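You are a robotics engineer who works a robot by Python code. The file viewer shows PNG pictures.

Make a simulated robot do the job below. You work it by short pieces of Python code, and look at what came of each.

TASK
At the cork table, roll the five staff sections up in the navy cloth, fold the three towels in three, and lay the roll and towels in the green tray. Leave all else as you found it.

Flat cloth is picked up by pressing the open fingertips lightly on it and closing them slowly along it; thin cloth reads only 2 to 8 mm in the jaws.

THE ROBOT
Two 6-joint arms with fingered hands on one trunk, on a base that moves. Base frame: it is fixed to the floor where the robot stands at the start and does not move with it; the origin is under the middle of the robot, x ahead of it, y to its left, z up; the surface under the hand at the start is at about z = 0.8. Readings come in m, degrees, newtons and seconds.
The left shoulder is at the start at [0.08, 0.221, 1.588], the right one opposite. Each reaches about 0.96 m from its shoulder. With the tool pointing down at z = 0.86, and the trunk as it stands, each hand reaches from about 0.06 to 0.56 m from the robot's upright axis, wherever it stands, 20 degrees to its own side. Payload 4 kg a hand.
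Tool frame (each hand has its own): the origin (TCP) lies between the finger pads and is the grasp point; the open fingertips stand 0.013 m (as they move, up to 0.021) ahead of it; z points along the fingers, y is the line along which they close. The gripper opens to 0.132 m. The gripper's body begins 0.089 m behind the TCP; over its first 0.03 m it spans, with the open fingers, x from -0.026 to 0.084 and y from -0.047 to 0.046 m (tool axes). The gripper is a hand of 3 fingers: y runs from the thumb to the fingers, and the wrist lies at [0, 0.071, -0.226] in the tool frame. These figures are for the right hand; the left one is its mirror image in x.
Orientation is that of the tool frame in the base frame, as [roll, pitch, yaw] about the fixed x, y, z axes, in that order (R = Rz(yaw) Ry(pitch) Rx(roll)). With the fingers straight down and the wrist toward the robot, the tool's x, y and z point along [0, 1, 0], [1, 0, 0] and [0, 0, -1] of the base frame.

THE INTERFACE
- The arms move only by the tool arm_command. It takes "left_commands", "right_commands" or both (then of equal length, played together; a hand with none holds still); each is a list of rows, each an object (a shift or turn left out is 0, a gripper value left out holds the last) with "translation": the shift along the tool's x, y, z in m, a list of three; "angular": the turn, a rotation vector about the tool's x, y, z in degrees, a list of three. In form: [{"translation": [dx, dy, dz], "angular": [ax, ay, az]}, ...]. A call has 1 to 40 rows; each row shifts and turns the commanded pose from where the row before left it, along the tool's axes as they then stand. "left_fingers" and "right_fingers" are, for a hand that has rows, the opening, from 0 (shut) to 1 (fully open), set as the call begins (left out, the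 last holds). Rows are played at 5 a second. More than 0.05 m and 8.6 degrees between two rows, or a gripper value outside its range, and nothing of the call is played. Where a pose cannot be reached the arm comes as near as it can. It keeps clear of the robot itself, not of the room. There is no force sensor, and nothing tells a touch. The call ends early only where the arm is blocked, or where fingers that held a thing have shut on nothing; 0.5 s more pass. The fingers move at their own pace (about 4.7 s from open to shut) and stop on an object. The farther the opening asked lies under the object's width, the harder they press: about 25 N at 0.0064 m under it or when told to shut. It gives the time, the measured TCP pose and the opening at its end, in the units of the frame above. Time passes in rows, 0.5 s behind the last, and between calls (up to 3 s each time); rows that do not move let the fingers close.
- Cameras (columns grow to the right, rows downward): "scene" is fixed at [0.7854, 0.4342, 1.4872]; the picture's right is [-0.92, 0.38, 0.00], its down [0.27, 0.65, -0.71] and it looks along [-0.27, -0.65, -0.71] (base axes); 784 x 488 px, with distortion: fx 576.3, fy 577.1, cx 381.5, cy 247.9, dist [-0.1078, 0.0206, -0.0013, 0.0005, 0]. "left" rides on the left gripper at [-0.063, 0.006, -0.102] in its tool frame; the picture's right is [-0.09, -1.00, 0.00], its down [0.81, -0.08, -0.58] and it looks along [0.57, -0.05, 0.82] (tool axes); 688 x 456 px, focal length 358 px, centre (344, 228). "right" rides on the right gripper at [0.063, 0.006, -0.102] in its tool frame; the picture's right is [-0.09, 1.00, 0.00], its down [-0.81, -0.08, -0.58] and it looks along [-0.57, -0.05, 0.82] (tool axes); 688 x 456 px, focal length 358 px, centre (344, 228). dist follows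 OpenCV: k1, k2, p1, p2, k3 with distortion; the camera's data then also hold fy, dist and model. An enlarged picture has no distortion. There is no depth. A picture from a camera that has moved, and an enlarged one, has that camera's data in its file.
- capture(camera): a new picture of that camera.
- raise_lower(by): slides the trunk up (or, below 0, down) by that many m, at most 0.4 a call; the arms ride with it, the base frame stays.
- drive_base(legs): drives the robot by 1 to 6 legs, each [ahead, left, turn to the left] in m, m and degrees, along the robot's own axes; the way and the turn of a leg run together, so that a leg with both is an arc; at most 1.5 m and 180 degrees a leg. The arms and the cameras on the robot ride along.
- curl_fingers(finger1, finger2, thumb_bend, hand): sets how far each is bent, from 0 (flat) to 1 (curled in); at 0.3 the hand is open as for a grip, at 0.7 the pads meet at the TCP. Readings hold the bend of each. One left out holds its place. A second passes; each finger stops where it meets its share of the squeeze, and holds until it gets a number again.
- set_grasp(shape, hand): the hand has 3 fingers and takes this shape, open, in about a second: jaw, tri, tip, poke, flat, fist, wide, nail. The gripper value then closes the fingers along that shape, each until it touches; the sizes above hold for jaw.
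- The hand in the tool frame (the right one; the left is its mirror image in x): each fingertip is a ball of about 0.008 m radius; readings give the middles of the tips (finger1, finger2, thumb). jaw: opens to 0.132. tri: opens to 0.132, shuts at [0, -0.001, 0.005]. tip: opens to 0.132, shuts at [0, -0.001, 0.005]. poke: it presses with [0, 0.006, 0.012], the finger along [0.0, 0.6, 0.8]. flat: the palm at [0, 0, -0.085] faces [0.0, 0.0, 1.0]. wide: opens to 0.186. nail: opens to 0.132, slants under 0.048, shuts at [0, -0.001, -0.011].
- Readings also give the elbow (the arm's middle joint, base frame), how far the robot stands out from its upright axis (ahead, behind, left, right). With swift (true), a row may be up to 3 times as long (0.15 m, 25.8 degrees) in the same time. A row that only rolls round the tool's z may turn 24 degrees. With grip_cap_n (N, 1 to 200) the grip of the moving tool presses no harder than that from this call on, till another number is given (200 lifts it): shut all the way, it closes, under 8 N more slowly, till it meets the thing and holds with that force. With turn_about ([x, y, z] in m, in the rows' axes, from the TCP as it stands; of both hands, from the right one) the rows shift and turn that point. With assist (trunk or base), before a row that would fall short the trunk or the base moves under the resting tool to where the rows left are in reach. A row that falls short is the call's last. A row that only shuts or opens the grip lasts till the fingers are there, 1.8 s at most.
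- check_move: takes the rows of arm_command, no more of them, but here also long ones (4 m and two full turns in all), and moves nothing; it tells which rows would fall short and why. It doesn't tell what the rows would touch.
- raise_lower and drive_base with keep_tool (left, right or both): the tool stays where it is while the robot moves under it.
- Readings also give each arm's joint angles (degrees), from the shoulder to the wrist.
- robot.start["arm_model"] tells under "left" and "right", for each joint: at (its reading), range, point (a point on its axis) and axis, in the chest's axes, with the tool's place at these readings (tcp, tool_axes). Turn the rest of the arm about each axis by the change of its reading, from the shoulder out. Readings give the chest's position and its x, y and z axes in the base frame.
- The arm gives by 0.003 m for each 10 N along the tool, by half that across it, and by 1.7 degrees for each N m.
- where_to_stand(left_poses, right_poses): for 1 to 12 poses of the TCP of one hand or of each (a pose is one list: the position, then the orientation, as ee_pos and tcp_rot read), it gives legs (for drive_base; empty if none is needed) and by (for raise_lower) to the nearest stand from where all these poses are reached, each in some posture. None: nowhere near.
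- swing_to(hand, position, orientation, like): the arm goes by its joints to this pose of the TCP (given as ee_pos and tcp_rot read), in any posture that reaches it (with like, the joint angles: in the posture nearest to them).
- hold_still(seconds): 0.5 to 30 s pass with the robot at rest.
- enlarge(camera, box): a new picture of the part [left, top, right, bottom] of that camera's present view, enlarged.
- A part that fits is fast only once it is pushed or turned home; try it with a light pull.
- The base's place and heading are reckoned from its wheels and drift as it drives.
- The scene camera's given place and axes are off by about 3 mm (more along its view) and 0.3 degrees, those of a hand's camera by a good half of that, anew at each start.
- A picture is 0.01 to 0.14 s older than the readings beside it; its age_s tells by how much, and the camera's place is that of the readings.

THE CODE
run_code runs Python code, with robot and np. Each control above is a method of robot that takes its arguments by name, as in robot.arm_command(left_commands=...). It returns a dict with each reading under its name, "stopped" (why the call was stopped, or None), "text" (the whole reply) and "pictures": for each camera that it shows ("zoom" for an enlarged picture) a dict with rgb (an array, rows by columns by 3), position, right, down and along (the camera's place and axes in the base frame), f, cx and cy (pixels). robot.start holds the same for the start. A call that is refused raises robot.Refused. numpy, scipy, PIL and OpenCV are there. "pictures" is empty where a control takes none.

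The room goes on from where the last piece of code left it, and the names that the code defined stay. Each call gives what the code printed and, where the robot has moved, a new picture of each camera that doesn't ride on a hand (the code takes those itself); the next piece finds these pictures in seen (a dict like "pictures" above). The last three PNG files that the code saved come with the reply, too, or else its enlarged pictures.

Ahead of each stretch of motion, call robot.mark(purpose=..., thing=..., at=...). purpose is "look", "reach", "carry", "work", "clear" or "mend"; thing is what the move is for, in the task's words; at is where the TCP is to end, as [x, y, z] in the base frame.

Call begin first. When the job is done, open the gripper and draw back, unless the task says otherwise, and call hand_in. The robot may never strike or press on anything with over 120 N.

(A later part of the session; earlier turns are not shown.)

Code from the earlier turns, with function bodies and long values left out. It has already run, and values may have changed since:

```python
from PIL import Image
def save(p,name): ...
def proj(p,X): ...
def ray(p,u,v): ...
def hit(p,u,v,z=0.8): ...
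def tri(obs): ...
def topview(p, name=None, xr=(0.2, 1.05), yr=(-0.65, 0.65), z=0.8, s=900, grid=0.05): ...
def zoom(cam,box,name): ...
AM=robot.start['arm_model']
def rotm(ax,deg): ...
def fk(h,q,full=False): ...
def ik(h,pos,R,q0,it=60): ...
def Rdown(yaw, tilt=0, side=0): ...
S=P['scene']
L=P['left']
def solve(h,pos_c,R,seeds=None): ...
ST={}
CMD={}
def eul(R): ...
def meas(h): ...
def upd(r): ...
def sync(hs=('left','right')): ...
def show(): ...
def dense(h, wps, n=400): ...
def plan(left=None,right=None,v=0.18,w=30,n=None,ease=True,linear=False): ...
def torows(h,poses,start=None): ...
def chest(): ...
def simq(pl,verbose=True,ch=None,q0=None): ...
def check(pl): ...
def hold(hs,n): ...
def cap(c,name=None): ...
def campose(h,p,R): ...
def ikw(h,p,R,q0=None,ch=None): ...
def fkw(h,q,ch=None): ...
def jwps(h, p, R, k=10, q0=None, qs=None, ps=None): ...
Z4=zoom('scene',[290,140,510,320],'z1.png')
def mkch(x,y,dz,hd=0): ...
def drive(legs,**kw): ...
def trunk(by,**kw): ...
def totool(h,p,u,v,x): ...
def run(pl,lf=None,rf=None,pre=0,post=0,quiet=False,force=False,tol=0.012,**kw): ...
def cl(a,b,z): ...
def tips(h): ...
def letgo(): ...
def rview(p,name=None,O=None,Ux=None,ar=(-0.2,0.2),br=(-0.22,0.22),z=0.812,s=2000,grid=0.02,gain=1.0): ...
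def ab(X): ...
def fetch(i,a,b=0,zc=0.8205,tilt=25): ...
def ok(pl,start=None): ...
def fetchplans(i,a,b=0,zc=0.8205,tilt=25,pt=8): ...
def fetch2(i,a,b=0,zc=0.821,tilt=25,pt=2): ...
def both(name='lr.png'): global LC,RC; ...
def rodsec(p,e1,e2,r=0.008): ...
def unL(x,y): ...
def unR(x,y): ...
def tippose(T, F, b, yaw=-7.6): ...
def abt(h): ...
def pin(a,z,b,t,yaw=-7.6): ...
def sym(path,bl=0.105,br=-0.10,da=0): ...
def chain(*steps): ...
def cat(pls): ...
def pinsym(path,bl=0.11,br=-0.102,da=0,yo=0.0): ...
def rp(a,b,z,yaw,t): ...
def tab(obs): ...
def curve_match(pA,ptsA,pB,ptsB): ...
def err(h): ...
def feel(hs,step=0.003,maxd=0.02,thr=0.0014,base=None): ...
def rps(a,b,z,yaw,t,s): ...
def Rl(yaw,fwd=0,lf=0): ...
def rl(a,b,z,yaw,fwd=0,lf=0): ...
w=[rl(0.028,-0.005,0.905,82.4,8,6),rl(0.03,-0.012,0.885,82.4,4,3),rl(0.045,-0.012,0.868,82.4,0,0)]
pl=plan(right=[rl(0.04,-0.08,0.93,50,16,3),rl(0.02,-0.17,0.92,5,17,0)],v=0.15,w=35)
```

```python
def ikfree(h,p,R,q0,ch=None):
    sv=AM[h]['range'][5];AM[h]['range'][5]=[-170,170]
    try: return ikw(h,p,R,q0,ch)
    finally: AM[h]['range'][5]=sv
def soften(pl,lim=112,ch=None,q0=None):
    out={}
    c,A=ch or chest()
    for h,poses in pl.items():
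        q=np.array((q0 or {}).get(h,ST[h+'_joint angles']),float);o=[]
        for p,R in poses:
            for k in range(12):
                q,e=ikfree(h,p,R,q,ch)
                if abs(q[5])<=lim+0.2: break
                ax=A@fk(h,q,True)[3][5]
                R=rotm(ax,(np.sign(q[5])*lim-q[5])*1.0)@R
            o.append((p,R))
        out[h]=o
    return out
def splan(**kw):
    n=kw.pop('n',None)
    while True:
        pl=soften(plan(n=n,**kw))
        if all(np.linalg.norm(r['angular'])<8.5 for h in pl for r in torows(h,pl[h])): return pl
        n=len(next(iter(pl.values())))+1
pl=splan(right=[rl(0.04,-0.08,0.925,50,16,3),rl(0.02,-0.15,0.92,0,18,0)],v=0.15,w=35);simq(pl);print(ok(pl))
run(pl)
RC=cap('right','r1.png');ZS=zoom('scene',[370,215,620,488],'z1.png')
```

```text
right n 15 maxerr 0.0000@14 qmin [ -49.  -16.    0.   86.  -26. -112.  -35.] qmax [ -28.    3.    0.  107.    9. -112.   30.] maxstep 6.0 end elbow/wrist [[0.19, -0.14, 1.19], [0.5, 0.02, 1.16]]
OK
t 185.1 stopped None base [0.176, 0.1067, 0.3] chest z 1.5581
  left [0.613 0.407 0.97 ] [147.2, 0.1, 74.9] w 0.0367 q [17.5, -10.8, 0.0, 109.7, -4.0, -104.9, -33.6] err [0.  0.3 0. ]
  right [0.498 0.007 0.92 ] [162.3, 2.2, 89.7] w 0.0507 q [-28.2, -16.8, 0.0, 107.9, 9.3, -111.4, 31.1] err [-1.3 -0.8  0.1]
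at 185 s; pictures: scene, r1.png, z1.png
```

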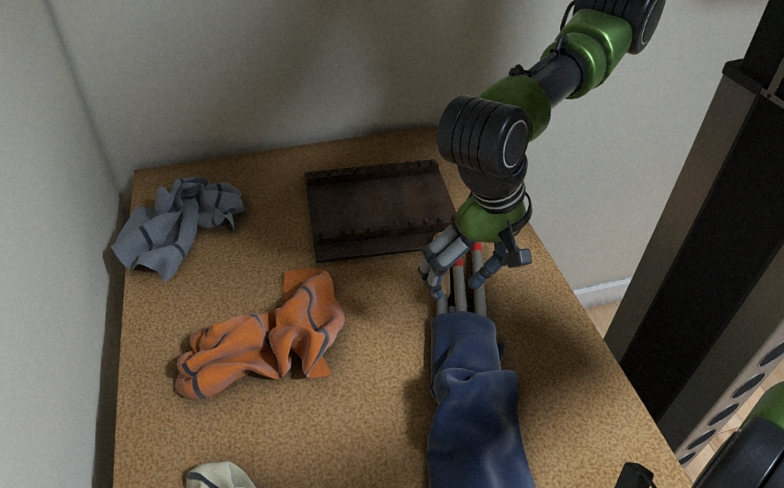

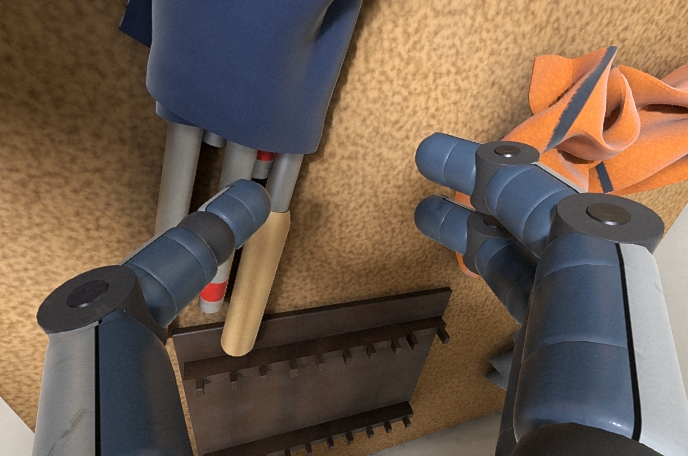

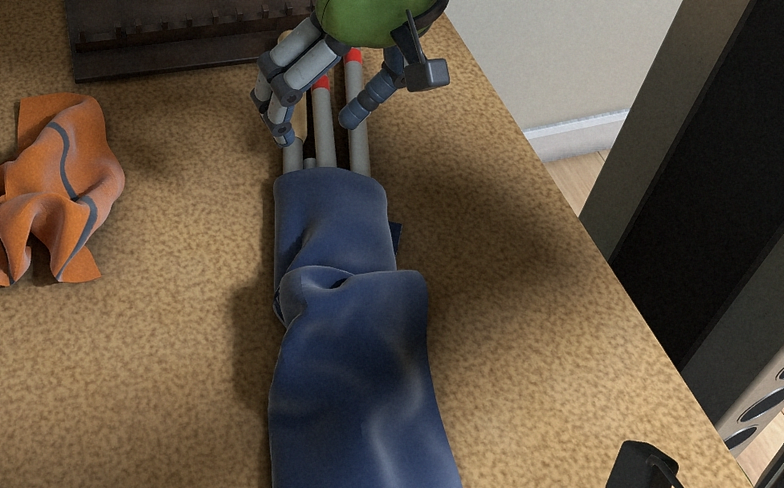

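```python
a=rview(ZS,ar=(-0.2,0.2),br=(-0.38,0.2),z=0.82,s=1700,gain=1.3);Image.fromarray(a).save('t1.png')
a=rview(RC,ar=(-0.2,0.2),br=(-0.38,0.2),z=0.82,s=1700,gain=1.3);Image.fromarray(a).save('t2.png')
print('handle end',tab([(RC,236,352),(ZS,289,34)]),'P mid',tab([(RC,210,310),(ZS,320,69)]))
print('cloth end',tab([(RC,318,150),(ZS,277,177)]),tab([(RC,160,100),(ZS,384,190)]),'corner',tab([(RC,149,44),(ZS,402,224)]))
ZS2=zoom('scene',[410,300,540,420],'z1.png')
```

```text
handle end (array([-0.034, -0.352,  0.81 ]), np.float64(0.0021)) P mid (array([-0.047, -0.301,  0.807]), np.float64(0.0011))
cloth end (array([ 0.038, -0.177,  0.817]), np.float64(0.0018)) (array([-0.043, -0.141,  0.819]), np.float64(0.0001)) corner (array([-0.048, -0.117,  0.804]), np.float64(0.0036))
at 185 s; pictures: t1.png, t2.png, z1.png
```

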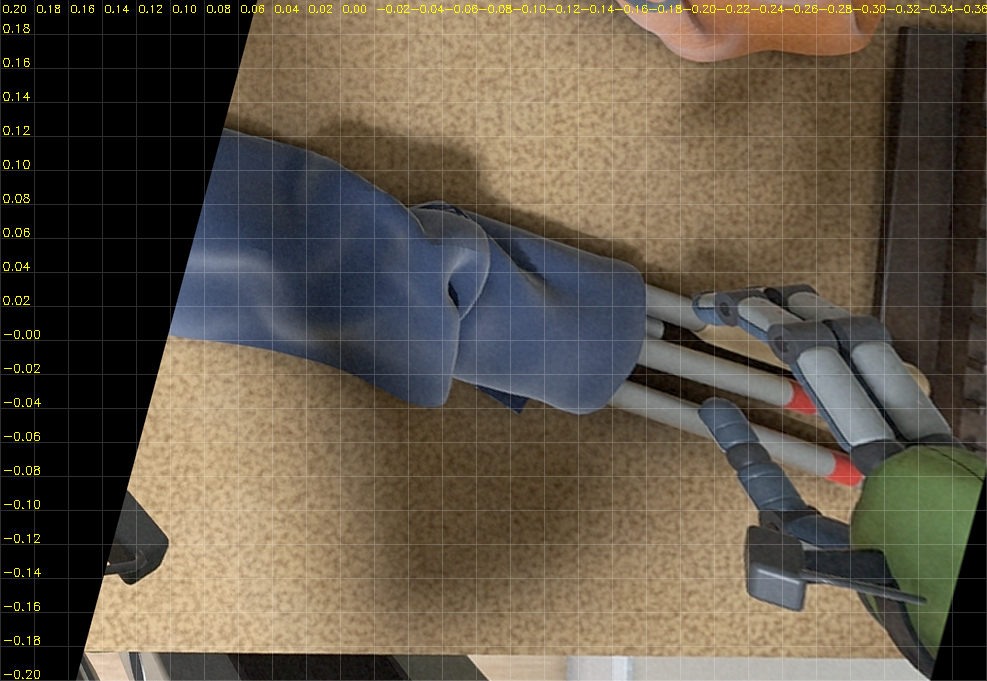

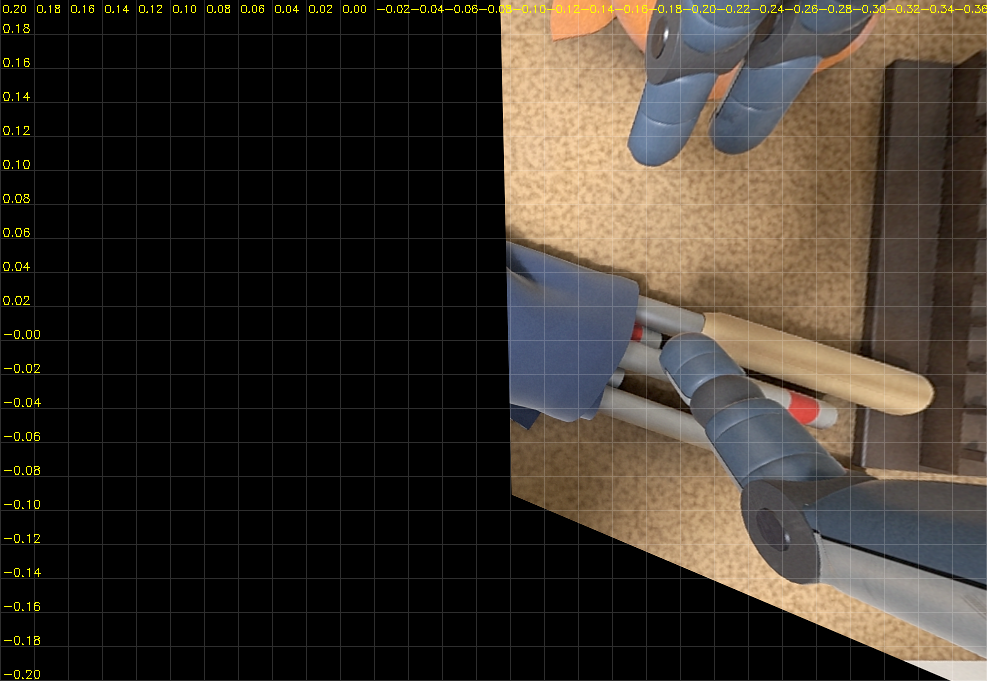

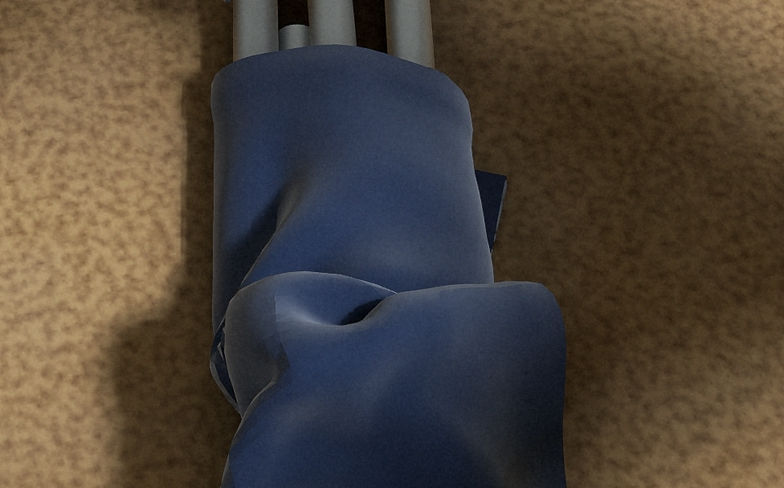

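```python
robot.mark(purpose='mend',thing='navy cloth',at=cl(0.02,0.12,0.93).tolist())
pl=splan(left=[rl(0.05,0.18,0.955,-20,27,0),rl(0.02,0.115,0.935,-24,20,0)],v=0.15,w=35);simq(pl);print(ok(pl))
run(pl)
LC=cap('left','l1.png')
a=rview(LC,ar=(-0.15,0.25),br=(-0.02,0.3),z=0.82,s=1700,gain=1.3);Image.fromarray(a).save('t2.png')
```

```text
left n 8 maxerr 0.0002@0 qmin [ -17.  -17.    0.  110.  -10. -112.  -32.] qmax [  16.  -11.    0.  112.   -5. -105.   -8.] maxstep 6.0 end elbow/wrist [[0.18, 0.35, 1.19], [0.51, 0.25, 1.17]]
OK
t 187.2 stopped None base [0.176, 0.1067, 0.3] chest z 1.5581
  left [0.535 0.27  0.935] [159.2, -5.5, 66.9] w 0.0367 q [-16.3, -17.6, 0.0, 110.8, -8.1, -111.5, -7.8] err [ 0.1 -0.   0.3]
  right [0.498 0.007 0.92 ] [162.3, 2.2, 89.7] w 0.0507 q [-28.2, -16.7, 0.0, 107.8, 9.3, -111.5, 31.0] err [-1.2 -0.7  0.2]
at 187 s; pictures: scene, l1.png, t2.png
```

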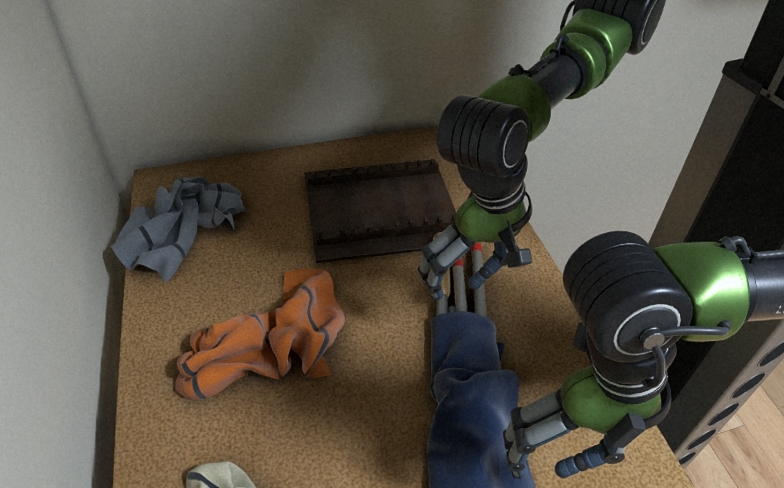

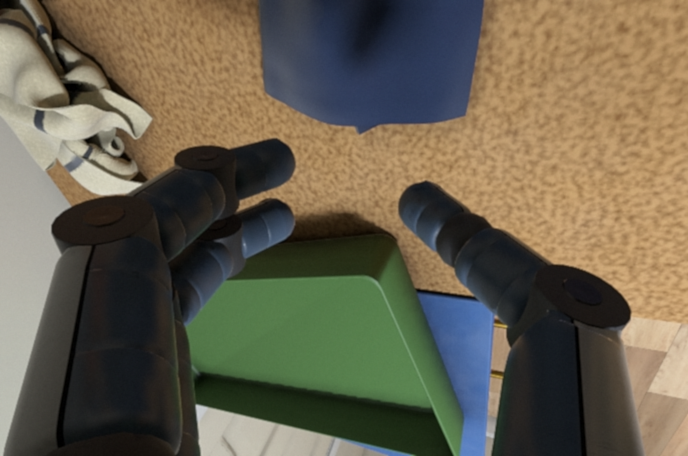

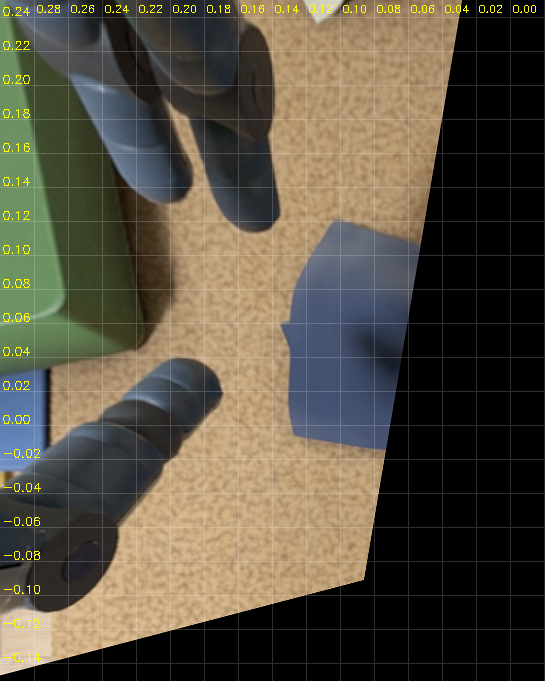

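```python
AX=np.array([np.sin(np.radians(17)),np.cos(np.radians(17))])
g=np.array([-0.04,-0.277]);yw=-24.6
robot.mark(purpose='mend',thing='staff sections',at=cl(*g,0.815).tolist())
pl=splan(right=[rl(-0.02,-0.235,0.895,-15,10,0),rp(g[0],g[1],0.85,yw,3),rp(g[0],g[1],0.8165,yw,1)],v=0.13,w=30);simq(pl);print(ok(pl))
run(pl,rf=0.103);print(abt('right'))
RC=cap('right','r1.png');ZS=zoom('scene',[380,190,560,340],'z1.png')
```

```text
right n 10 maxerr 0.0001@0 qmin [ -27.  -24.    0.   89.   10. -112.   18.] qmax [   7.  -17.    0.  109.   13. -108.   30.] maxstep 6.0 end elbow/wrist [[0.17, -0.1, 1.19], [0.48, -0.14, 1.04]]
OK
t 190.6 stopped None base [0.176, 0.1067, 0.3] chest z 1.5581
  left [0.534 0.27  0.935] [159.2, -5.5, 66.9] w 0.0367 q [-16.4, -17.7, 0.0, 110.9, -8.0, -111.5, -7.7] err [-0.6 -0.4  0.1]
  right [ 0.423 -0.11   0.816] [178.9, -0.1, 65.5] w 0.1043 q [6.5, -18.8, 0.0, 89.8, 12.0, -108.0, 18.1] err [-0.1  0.3 -0.1]
[[0.0195, -0.2826, 0.8119], [0.0131, -0.3056, 0.813], [-0.0983, -0.2589, 0.8111]]
at 191 s; pictures: scene, r1.png, z1.png
```

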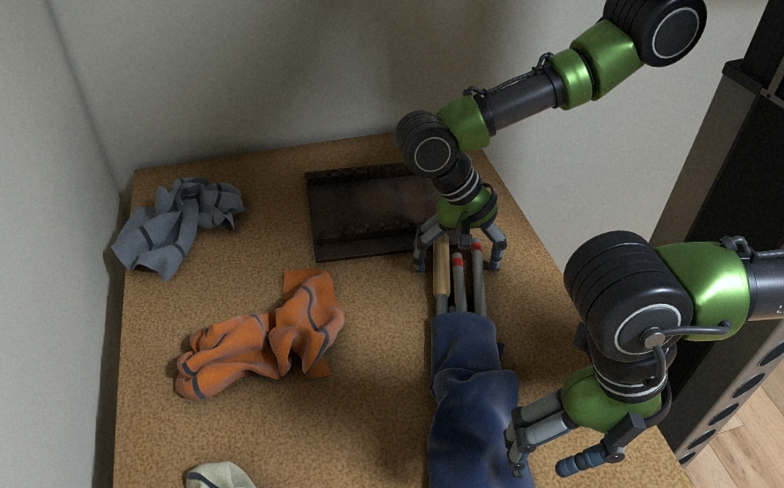

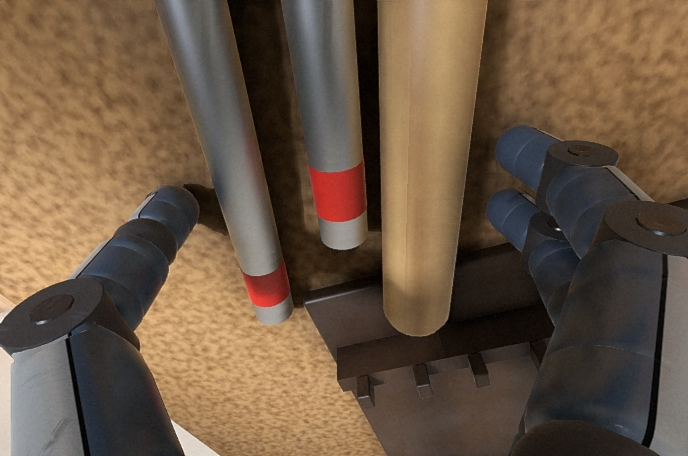

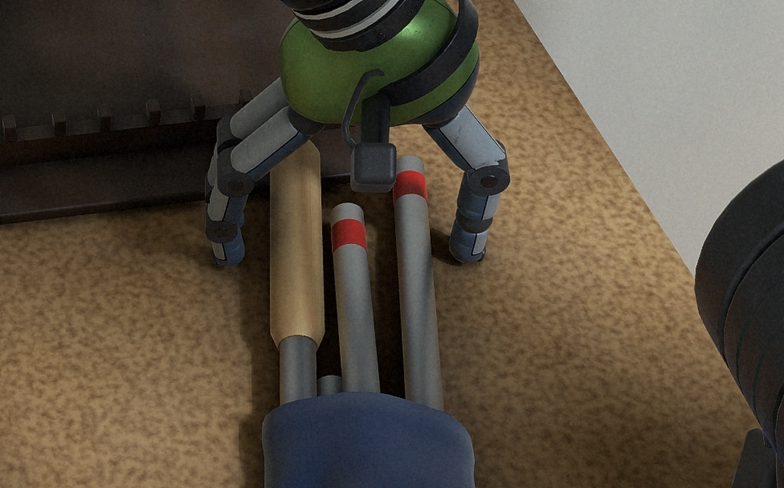

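```python
run(hold(['right'],2),rf=0.048,grip_cap_n=12);print(abt('right'))
g2=g+AX*0.085
pl=plan(right=[rp(g[0]+0.003,g[1]+0.01,0.819,yw,1),rp(g2[0],g2[1],0.8185,yw,1)],v=0.06)
run(pl);print(abt('right'))
RC=cap('right','r1.png');ZS=zoom('scene',[370,215,620,488],'z1.png')
```

```text
t 192.8 stopped None base [0.1761, 0.1067, 0.3] chest z 1.5581
  left [0.534 0.27  0.935] [159.2, -5.5, 66.9] w 0.0367 q [-16.4, -17.7, 0.0, 110.9, -8.0, -111.5, -7.7] err [-0.6 -0.3  0.1]
  right [ 0.423 -0.11   0.816] [178.9, -0.1, 65.5] w 0.049 q [6.5, -18.8, 0.0, 89.7, 12.0, -108.0, 18.1] err [ 0.2  0.4 -0.1]
[[-0.0035, -0.2752, 0.811], [-0.0121, -0.2967, 0.8124], [-0.0715, -0.267, 0.812]]
t 195.3 stopped None base [0.176, 0.1067, 0.3] chest z 1.5581
  left [0.534 0.27  0.935] [159.2, -5.5, 66.9] w 0.0367 q [-16.4, -17.7, 0.0, 110.9, -8.0, -111.5, -7.7] err [-0.5 -0.3  0.1]
  right [ 0.458 -0.033  0.819] [178.9, -0.1, 65.5] w 0.0473 q [-11.3, -13.4, 0.0, 86.0, 22.4, -104.5, 35.3] err [-0.8  0.4  0.3]
[[0.0172, -0.1935, 0.8147], [0.0125, -0.2168, 0.815], [-0.0483, -0.1862, 0.8139]]
at 195 s; pictures: scene, r1.png, z1.png
```

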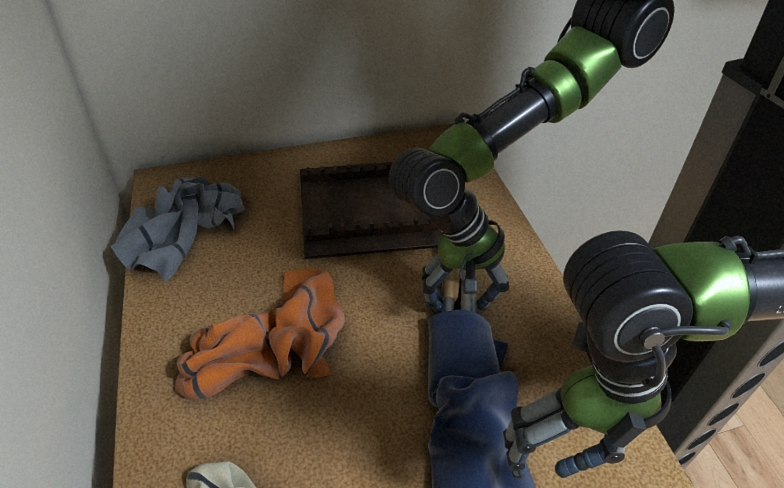

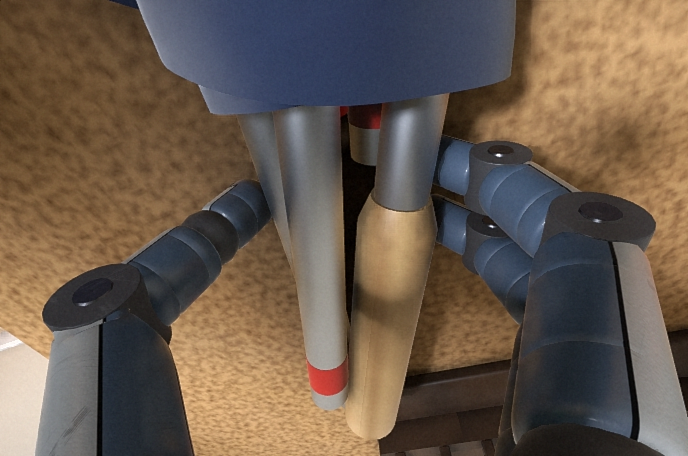

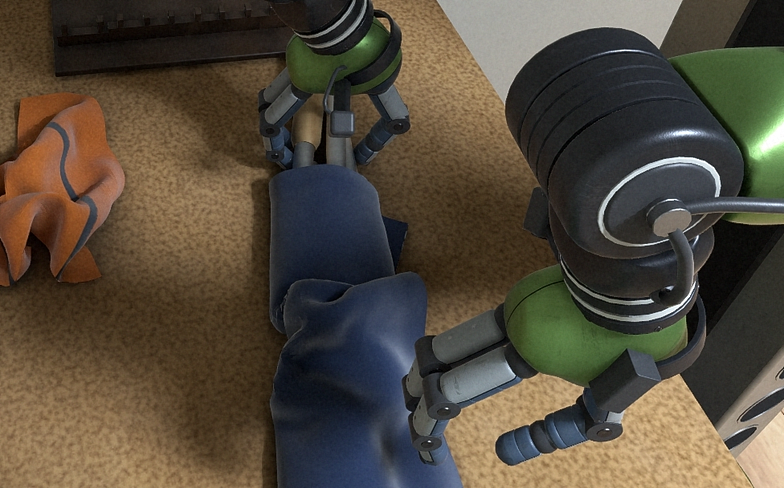

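```python
ZS=zoom('scene',[285,150,525,320],'z1.png')
for nm,uv in dict(H=(369,432),Pm=(328,404)).items(): print(nm,[ab(hit(RC,*uv,z)) for z in(0.812,0.82,0.83)])
print('rack corner',ab(hit(RC,378,381,0.808)),ab(hit(RC,530,358,0.808)))
print('H',rodsec(RC,(353,300),(425,300),0.012),'Pm',rodsec(RC,(290,230),(345,230)))
S3=cap('scene');print(ab(hit(S3,305,257,0.805)),ab(hit(S3,301,170,0.808)))
print('orig',ab(hit(Z4,619,343,0.808)),ab(hit(Z4,139,156,0.808)),ab(hit(Z4,506,104,0.808)))
```

```text
H [array([-0.065, -0.357,  0.812]), array([-0.06 , -0.341,  0.82 ]), array([-0.053, -0.321,  0.83 ])]
Pm [array([-0.075, -0.317,  0.812]), array([-0.069, -0.304,  0.82 ]), array([-0.062, -0.287,  0.83 ])]
rack corner [-0.044 -0.313  0.808] [ 0.036 -0.326  0.808]
H [-0.014  0.827] Pm [-0.026  0.823]
[ 0.199 -0.361  0.805] [ 0.168 -0.593  0.808]
orig [-0.078 -0.262  0.808] [ 0.171 -0.508  0.808] [-0.089 -0.498  0.808]
at 195 s; pictures: z1.png
```

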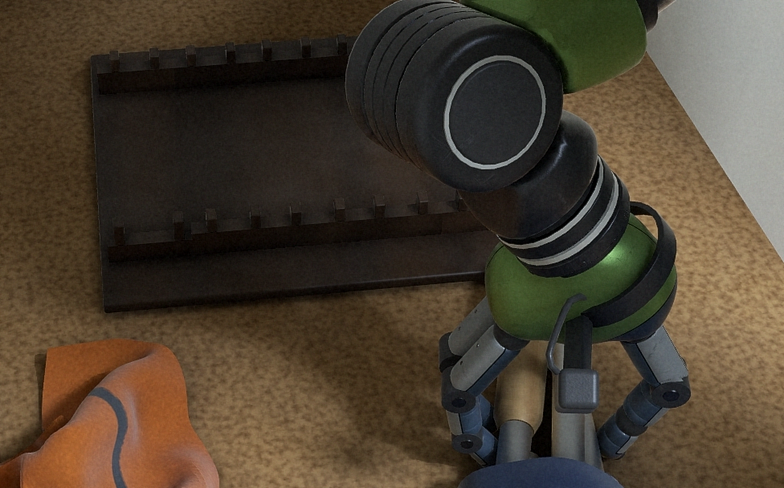

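```python
e0=np.array([-0.068,-0.34])   # ends of the trio (handle end)
op=0.12;off=0.068+0.008
s0=e0-AX*(off+0.016);s1=e0-AX*off+AX*0.172
yp=65.4
st=[dict(right=[rp(g2[0]-0.006,g2[1]-0.02,0.845,yw,4),rl(g2[0]-0.015,g2[1]-0.06,0.885,-15,8,0)],n=5),
    dict(right=[rl(-0.06,-0.34,0.885,25,5,0),rp(s0[0],s0[1],0.865,yp-5,0),rp(s0[0],s0[1],0.8165,yp,0)],v=0.15,w=35),
    dict(right=[rp(s1[0],s1[1],0.8165,yp,0)],v=0.09)]
PL=chain(*st);full=soften(cat(PL));o=simq(full);print(ok(full));print(s0,s1)
```

```text
right n 35 maxerr 0.0001@20 qmin [ -25.  -32.    0.   87.  -44. -112.  -81.] qmax [ 32. -14.   0. 109.  22. -68.  35.] maxstep 10.0 end elbow/wrist [[0.18, -0.15, 1.19], [0.46, -0.02, 1.04]]
right hand would fall short: row 15, 16, 17, 18 (row 15: the arm would meet the robot's body; short by 0.011 m and 3.0 degrees; another posture of the arm reaches the last pose; with assist the robot looks for a place from which the rows are in reach)
[-0.095 -0.428] [-0.04  -0.248]
at 195 s; pictures: scene
```

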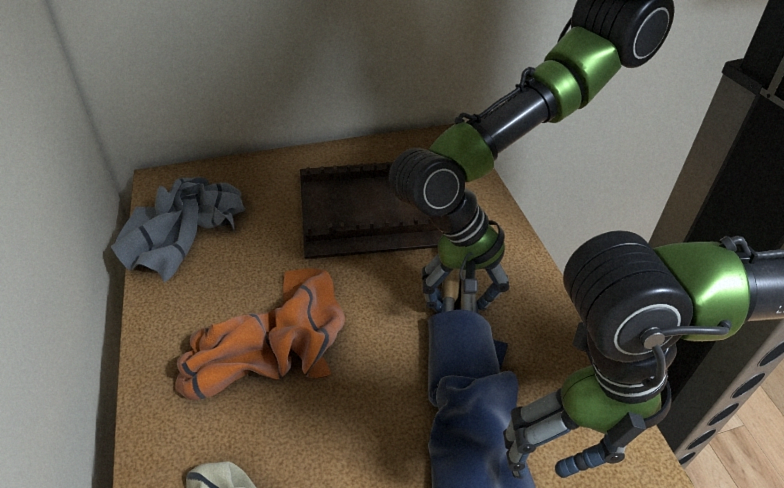

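```python
AX=np.array([np.sin(np.radians(19.5)),np.cos(np.radians(19.5))]);yp=82.4-19.5
e0=np.array([-0.069,-0.342])
s0=e0-AX*(off+0.02);s1=e0-AX*off+AX*0.178
st=[dict(right=[rp(g2[0]-0.003,g2[1]-0.008,0.845,yw,4),rl(g2[0]-0.012,g2[1]-0.05,0.882,-15,7,0)],n=5),
    dict(right=[rl(-0.055,-0.33,0.885,25,2,0),rl(s0[0],s0[1],0.868,yp-5,-9,0),rl(s0[0],s0[1],0.818,yp,-9,0)],v=0.15,w=35),
    dict(right=[rl(*(s0+AX*0.06),0.8175,yp,-5,0),rp(s1[0],s1[1],0.8165,yp,0)],v=0.09)]
PL=chain(*st);full=soften(cat(PL));o=simq(full);c=ok(full);print(c)
if c=='OK':
    run(splan(**st[0]),rf=0.075,pre=1,quiet=True)
    run(splan(**st[1]),rf=op);print(abt('right'))
    RC=cap('right','r1.png');ZS=zoom('scene',[400,180,560,340],'z1.png')
```

```text
right n 35 maxerr 0.0001@20 qmin [ -24.  -28.    0.   88.  -44. -112.  -83.] qmax [ 30. -14.   0. 108.  22. -79.  36.] maxstep 11.0 end elbow/wrist [[0.18, -0.14, 1.19], [0.46, -0.02, 1.04]]
right hand would fall short: row 15, 16, 17, 18 (row 15: the arm would meet the robot's body; short by 0.006 m and 1.0 degrees; another posture of the arm reaches the last pose; with assist the robot looks for a place from which the rows are in reach)
at 195 s; pictures: scene
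```

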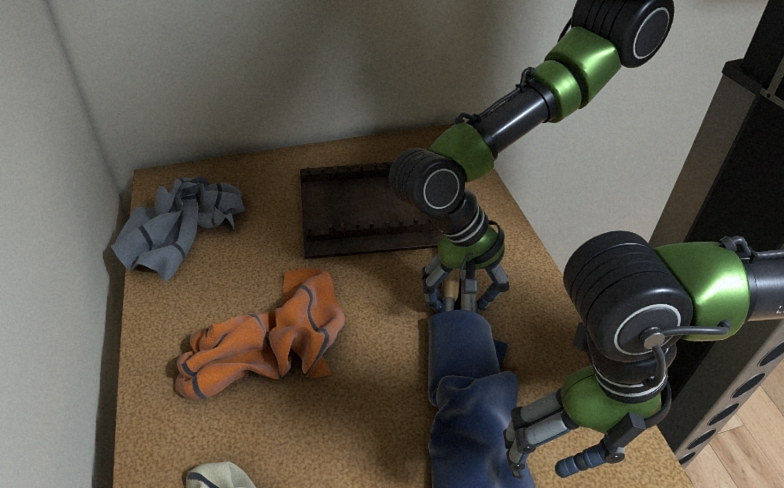

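```python
print((o['right'][2][12:21,0]-chest()[0]).round(3))
for ln in(-14,-18):
    st=[dict(right=[rp(g2[0]-0.003,g2[1]-0.008,0.845,yw,4),rl(g2[0]-0.012,g2[1]-0.05,0.88,-15,7,0)],n=5),
    dict(right=[rl(-0.04,-0.32,0.878,30,1,-3),rl(s0[0]+0.005,s0[1],0.864,yp-2,ln,-4),rl(s0[0],s0[1],0.818,yp,-10,0)],v=0.15,w=35),
    dict(right=[rl(*(s0+AX*0.06),0.8175,yp,-5,0),rp(s1[0],s1[1],0.8165,yp,0)],v=0.09)]
    PL=chain(*st);full=soften(cat(PL));c=ok(full);print(ln,c)
    if c=='OK':break
if c=='OK':
    run(splan(**st[0]),rf=0.075,pre=1,quiet=True)
    run(splan(**st[1]),rf=op);print(abt('right'))
    RC=cap('right','r1.png');ZS=zoom('scene',[400,180,560,340],'z1.png')
```

```text
[[-0.053 -0.203 -0.353]
 [-0.054 -0.191 -0.352]
 [-0.054 -0.176 -0.351]
 [-0.051 -0.162 -0.35 ]
 [-0.047 -0.152 -0.35 ]
 [-0.044 -0.151 -0.35 ]
 [-0.042 -0.153 -0.351]
 [-0.035 -0.156 -0.354]
 [-0.032 -0.158 -0.355]]
-14 right hand would fall short: row 19, 20, 21, 22 (row 19: the arm would meet the robot's body; short by 0.014 m and 6.0 degrees; another posture of the arm reaches the last pose; with assist the robot looks for a place from which the rows are in reach)
-18 right hand would fall short: row 24, 25, 26, 27, 28, 29, 30, 31, 32, 33, 34, 35, 36 (row 24: the arm would meet the robot's body; short by 0.008 m and 1.0 degrees; another posture of the arm reaches the last pose; with assist the robot looks for a place from w
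at 195 s; pictures: scene
```

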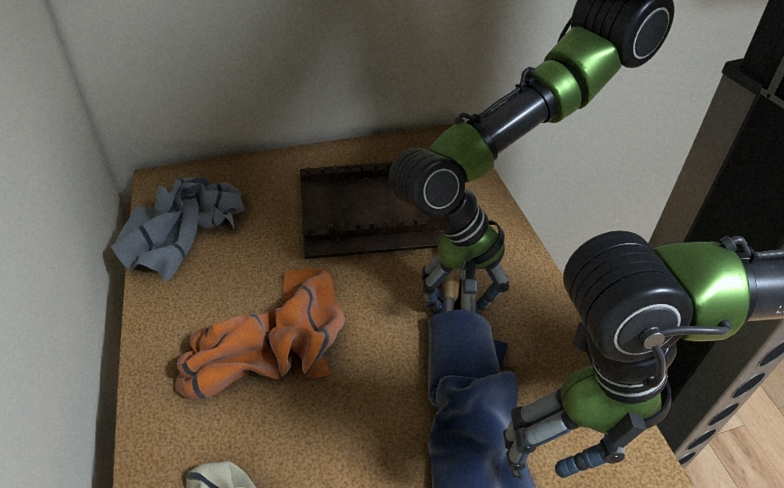

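```python
run(splan(right=[rp(g2[0]-0.003,g2[1]-0.008,0.845,yw,4),rl(g2[0]+0.0,g2[1]-0.04,0.882,-15,7,0)],n=5),rf=0.075,pre=1,quiet=True)
drive([[-0.07,0,0]])
st=[dict(right=[rl(-0.085,-0.34,0.885,25,3,0),rl(s0[0],s0[1],0.866,yp-4,0,0),rl(s0[0],s0[1],0.817,yp,0,0)],v=0.15,w=35),
    dict(right=[rp(s1[0],s1[1],0.8165,yp,0)],v=0.09)]
PL=chain(*st);full=soften(cat(PL));c=ok(full);print(c)
if c=='OK':
    pl=splan(right=st[0]['right'][:2]+[rl(s0[0],s0[1],0.85,yp,0,0)],v=0.15,w=35)
    run(pl,rf=op);print(abt('right'))
    RC=cap('right','r1.png');ZS=zoom('scene',[400,180,560,340],'z1.png')
```

```text
t 199.3 stopped None base [0.1039, 0.1044, 0.1] chest z 1.5581
  left [0.465 0.271 0.934] [159.5, -5.6, 66.9] w 0.0367 q [-16.4, -17.6, 0.0, 110.7, -8.2, -111.7, -7.8] err [0. 0. 0.]
  right [ 0.384 -0.073  0.881] [171.6, -1.3, 74.7] w 0.0756 q [-6.1, -21.9, 0.0, 104.7, 13.2, -111.6, 23.0] err [0. 0. 0.]
OK
t 202.6 stopped None base [0.104, 0.1044, 0.1] chest z 1.5581
  left [0.464 0.27  0.935] [159.4, -5.6, 66.9] w 0.0367 q [-16.4, -17.6, 0.0, 110.7, -8.2, -111.7, -7.8] err [-1.1 -0.1  0.5]
  right [ 0.341 -0.257  0.85 ] [-179.9, -0.1, 152.8] w 0.122 q [23.6, -24.1, 0.0, 99.2, -40.6, -81.2, -77.4] err [-1.2 -0.2 -0.2]
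[[-0.0905, -0.3642, 0.8434], [-0.068, -0.3721, 0.8433], [-0.1259, -0.4978, 0.8457]]
at 203 s; pictures: scene, r1.png, z1.png
```

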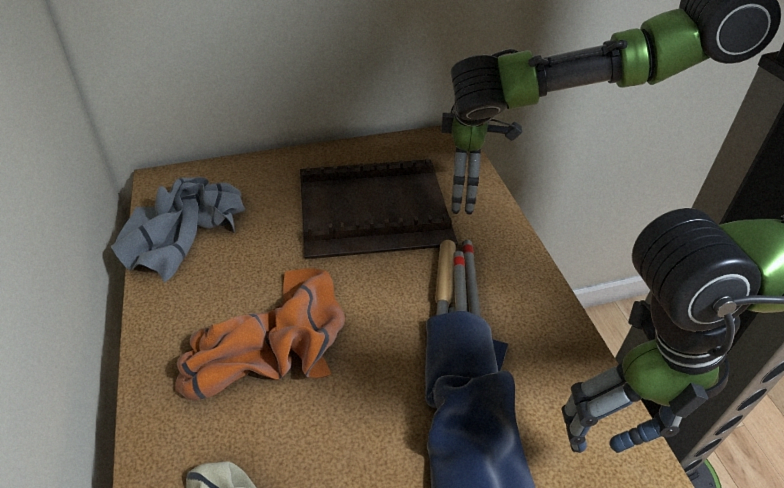

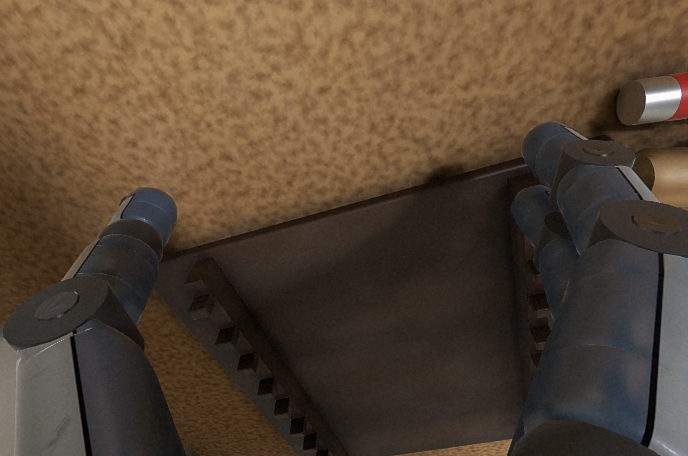

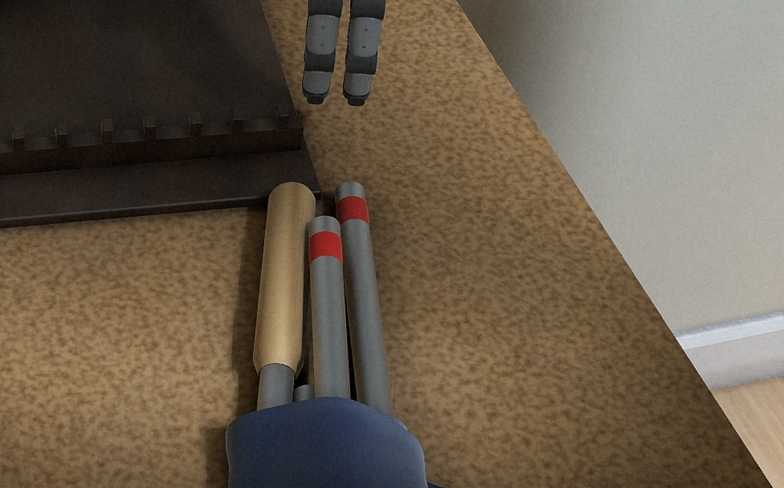

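```python
print('Pn end',tab([(RC,630,103),(ZS,349,188)]),ab(hit(RC,630,103,0.809)),ab(hit(ZS,349,190,0.81)))
print('H end',tab([(RC,645,170),(ZS,292,192)]),ab(hit(RC,645,170,0.813)),ab(hit(ZS,292,195,0.815)))
print('Pm end',[ab(hit(ZS,323,222,z)) for z in(0.81,0.825)])
print('mouth',ab(hit(ZS,275,400,0.815)),ab(hit(ZS,332,400,0.826)),ab(hit(ZS,372,405,0.812)))
print('rack corner',tab([(RC,612,140),(ZS,320,192)]),ab(hit(RC,520,165,0.807)),ab(hit(RC,165,262,0.807)),ab(hit(ZS,302,122,0.826)))
print('tips in scene',proj(ZS,tips('right')))
```

```text
Pn end (array([-0.073, -0.323,  0.807]), np.float64(0.002)) [-0.076 -0.323  0.809] [-0.07 -0.32  0.81]
H end (array([-0.04 , -0.321,  0.812]), np.float64(0.0042)) [-0.045 -0.319  0.813] [-0.036 -0.32   0.815]
Pm end [array([-0.047, -0.3  ,  0.81 ]), array([-0.04 , -0.287,  0.825])]
mouth [ 0.021 -0.186  0.815] [-0.002 -0.171  0.826] [-0.025 -0.173  0.812]
rack corner (array([-0.057, -0.327,  0.804]), np.float64(0.0015)) [-0.065 -0.365  0.807] [-0.087 -0.545  0.807] [-0.056 -0.364  0.826]
tips in scene [[361.944  87.918]
 [319.404  85.958]
 [337.456 -62.27 ]]
at 203 s; pictures: none, as the robot has not moved
```

```python
AX=np.array([np.sin(np.radians(21)),np.cos(np.radians(21))]);yp=82.4-21
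e0=np.array([-0.061,-0.322]);off=0.069+0.009
s0=e0-AX*(off+0.010);s1=e0-AX*off+AX*0.158
pl=splan(right=[rp(*s0,0.848,yp,0),rp(*s0,0.825,yp,0),rp(*(s0+AX*0.018),0.823,yp,0),rp(*(s0+AX*0.035),0.817,yp,0),rp(*s1,0.817,yp,0)],v=0.07,w=30);print(ok(pl))
run(pl);print(abt('right'))
RC=cap('right','r1.png');ZS=zoom('scene',[370,215,620,488],'z1.png')
```

```text
OK
t 207.1 stopped None base [0.104, 0.1044, 0.1] chest z 1.5581
  left [0.464 0.27  0.935] [159.4, -5.6, 66.9] w 0.0367 q [-16.4, -17.6, 0.0, 110.7, -8.2, -111.7, -7.8] err [-1.  -0.2  0.5]
  right [ 0.433 -0.082  0.817] [180.0, -0.1, 151.5] w 0.1186 q [-18.3, -8.9, 0.0, 81.4, -26.7, -102.7, -41.7] err [-1.2 -0.   0. ]
[[-0.0206, -0.1791, 0.8117], [0.0017, -0.1891, 0.8118], [-0.0587, -0.3119, 0.8128]]
at 207 s; pictures: scene, r1.png, z1.png
```

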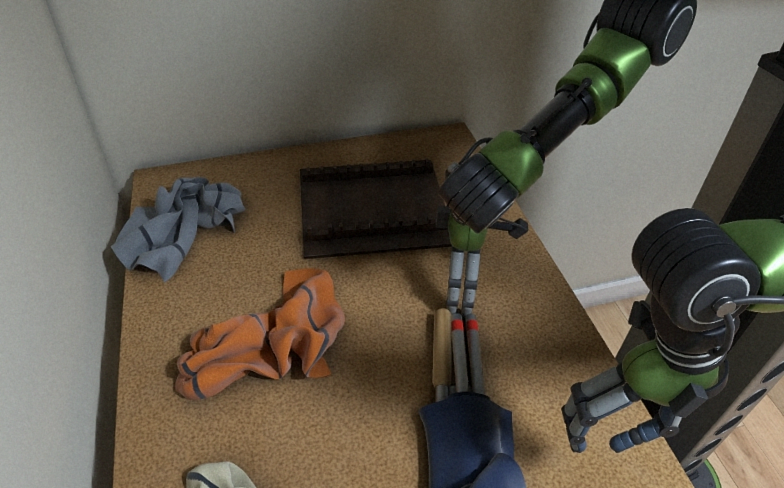

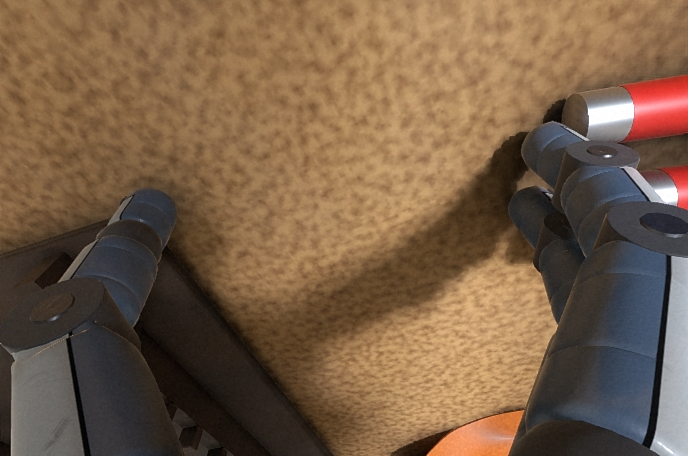

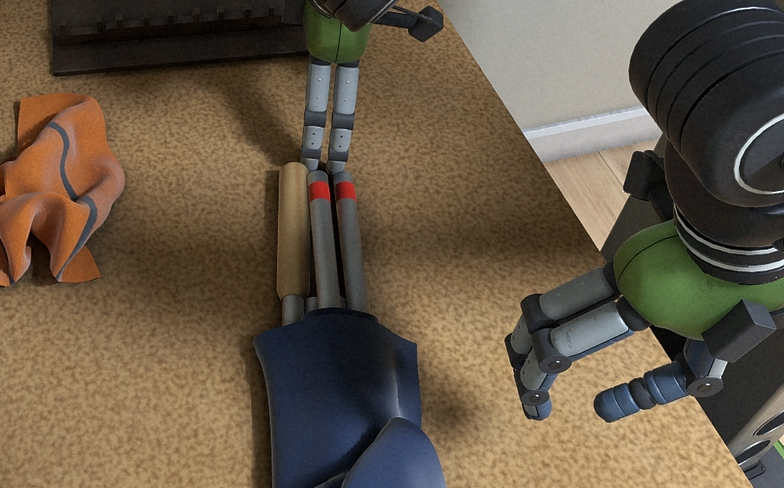

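```python
LC=cap('left','l1.png')
a=rview(LC,ar=(-0.15,0.35),br=(-0.02,0.42),z=0.803,s=1500,gain=1.3);Image.fromarray(a).save('t2.png')
for X in([0.585,0.383,0.8],[0.567,0.646,0.8],[0.584,0.379,0.854]): print(proj(LC,X))
```

```text
[319.236 238.896]
[403.127 402.441]
[291.322 275.581]
at 208 s; pictures: l1.png, t2.png
```

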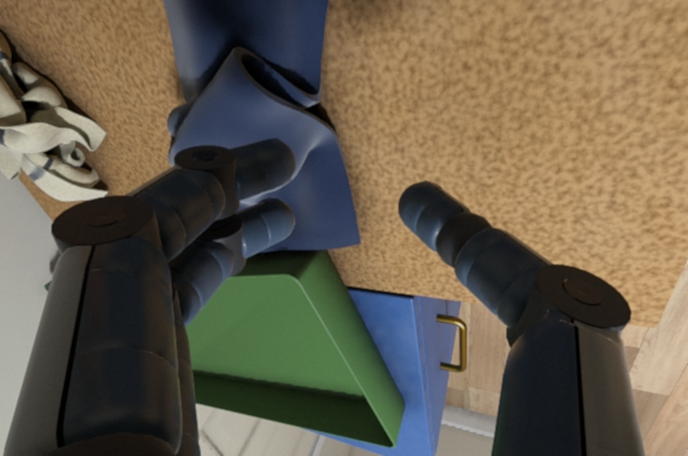

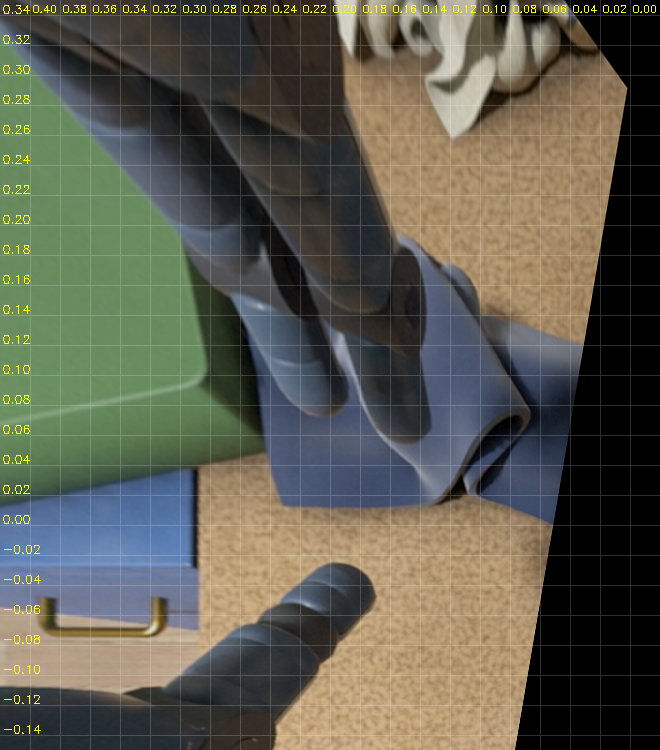

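```python
print('tray rim',hit(LC,299,277,0.854),hit(LC,395,445,0.854),'was (0.584,0.379),(0.566,0.651)')
print('chest corner',hit(LC,412,297,0.8),'table corner',hit(LC,655,328,0.8),'was',hit(L,472,388,0.8))
ZS=zoom('scene',[405,370,545,488],'z1.png');ZL=zoom('left',[150,20,400,270],'z2.png')
print('tail right',[ab(hit(ZS,*proj(ZS,hit(S,512,411,0.803)),0.803))])
```

```text
tray rim [0.577 0.38  0.854] [0.562 0.641 0.854] was (0.584,0.379),(0.566,0.651)
chest corner [0.512 0.454 0.8  ] table corner [0.335 0.475 0.8  ] was [0.34  0.467 0.8  ]
tail right [array([-0.018, -0.012,  0.803])]
at 208 s; pictures: z1.png, z2.png
```

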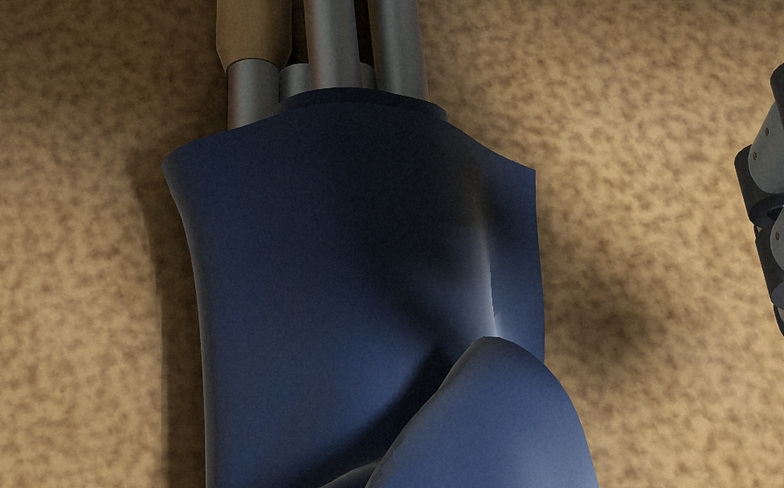

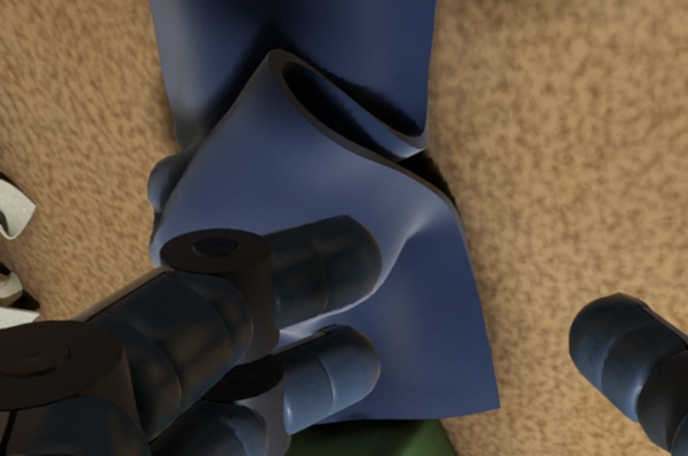

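```python
print('nose',tab([(ZL,275,52),(ZS,490,338)]))
print(curve_match(ZL,[(278,55),(300,75),(330,108),(360,140),(400,163)],ZS,[(470,350),(490,338),(520,348),(550,372),(575,415),(597,485)]))
print(ab(LC['position']))
for uv in[(275,52),(420,150),(455,205),(498,408),(165,225),(180,130),(150,190)]: print(uv,[ab(hit(ZL,*uv,z))[:2] for z in(0.803,0.83,0.86)])
```

```text
nose (array([0.036, 0.061, 0.853]), np.float64(0.0021))
[[0.033 0.063 0.855]
 [0.028 0.069 0.855]
 [0.023 0.08  0.852]
 [0.021 0.092 0.844]
 [0.017 0.102 0.833]]
[-0.099  0.044  1.026]
(275, 52) [array([0.074, 0.068]), array([0.053, 0.065]), array([0.03 , 0.062])]
(420, 150) [array([0.023, 0.109]), array([0.008, 0.101]), array([-0.008,  0.092])]
(455, 205) [array([0.013, 0.131]), array([-0.  ,  0.12]), array([-0.015,  0.109])]
(498, 408) [array([0.014, 0.233]), array([0.  , 0.21]), array([-0.015,  0.185])]
(165, 225) [array([0.172, 0.133]), array([0.139, 0.123]), array([0.103, 0.111])]
(180, 130) [array([0.136, 0.091]), array([0.108, 0.085]), array([0.076, 0.079])]
(150, 190) [array([0.17 , 0.116]), array([0.138, 0.107]), array([0.102, 0.097])]
at 208 s; pictures: none, as the robot has not moved
```

```python
robot.mark(purpose='mend',thing='navy cloth',at=cl(0.028,0.082,0.853).tolist())
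pR=CMD['right'][0]
pl=splan(left=[rl(0.0,0.09,0.915,-25,16,0),rp(0.028,0.083,0.885,-25,11),rp(0.028,0.083,0.853,-25,10)],
         right=[rl(*(s1-AX*0.02),0.86,yp,2,0),rl(0.0,-0.31,0.90,72,8,-3),rl(0.05,-0.37,0.885,76,5,-3)],v=0.12)
simq(pl);print(ok(pl))
run(pl,lf=0.05,rf=0.04);print(abt('left'))
LC=cap('left','l1.png');RC=cap('right','r1.png');ZS=zoom('scene',[280,140,500,280],'z1.png')
```

```text
left n 11 maxerr 0.0002@8 qmin [ -18.  -16.    0.   75.   -8. -112.  -11.] qmax [ -15.    5.    0.  109.   -5. -109.   -8.] maxstep 5.0 end elbow/wrist [[0.25, 0.31, 1.19], [0.57, 0.22, 1.09]]
right n 11 maxerr 0.0001@10 qmin [ -18.  -16.    0.   82.  -42. -106.  -74.] qmax [  4.  -9.   0. 101. -27. -88. -42.] maxstep 5.0 end elbow/wrist [[0.16, -0.11, 1.18], [0.5, -0.13, 1.11]]
OK
t 210.5 stopped None base [0.104, 0.1044, 0.1] chest z 1.5581
  left [0.538 0.238 0.855] [169.8, -0.2, 65.0] w 0.0502 q [-15.6, 3.6, 0.0, 76.5, -5.2, -109.4, -10.1] err [-0.1  0.1  1.7]
  right [ 0.499 -0.215  0.885] [-177.7, 5.3, 165.7] w 0.0399 q [3.8, -9.6, 0.0, 93.4, -42.4, -88.7, -74.3] err [-0.9 -0.9  0.1]
[[0.0558, 0.0623, 0.8559], [0.0636, 0.0842, 0.8559], [-0.0037, 0.0926, 0.8452]]
at 211 s; pictures: scene, l1.png, r1.png, z1.png
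```

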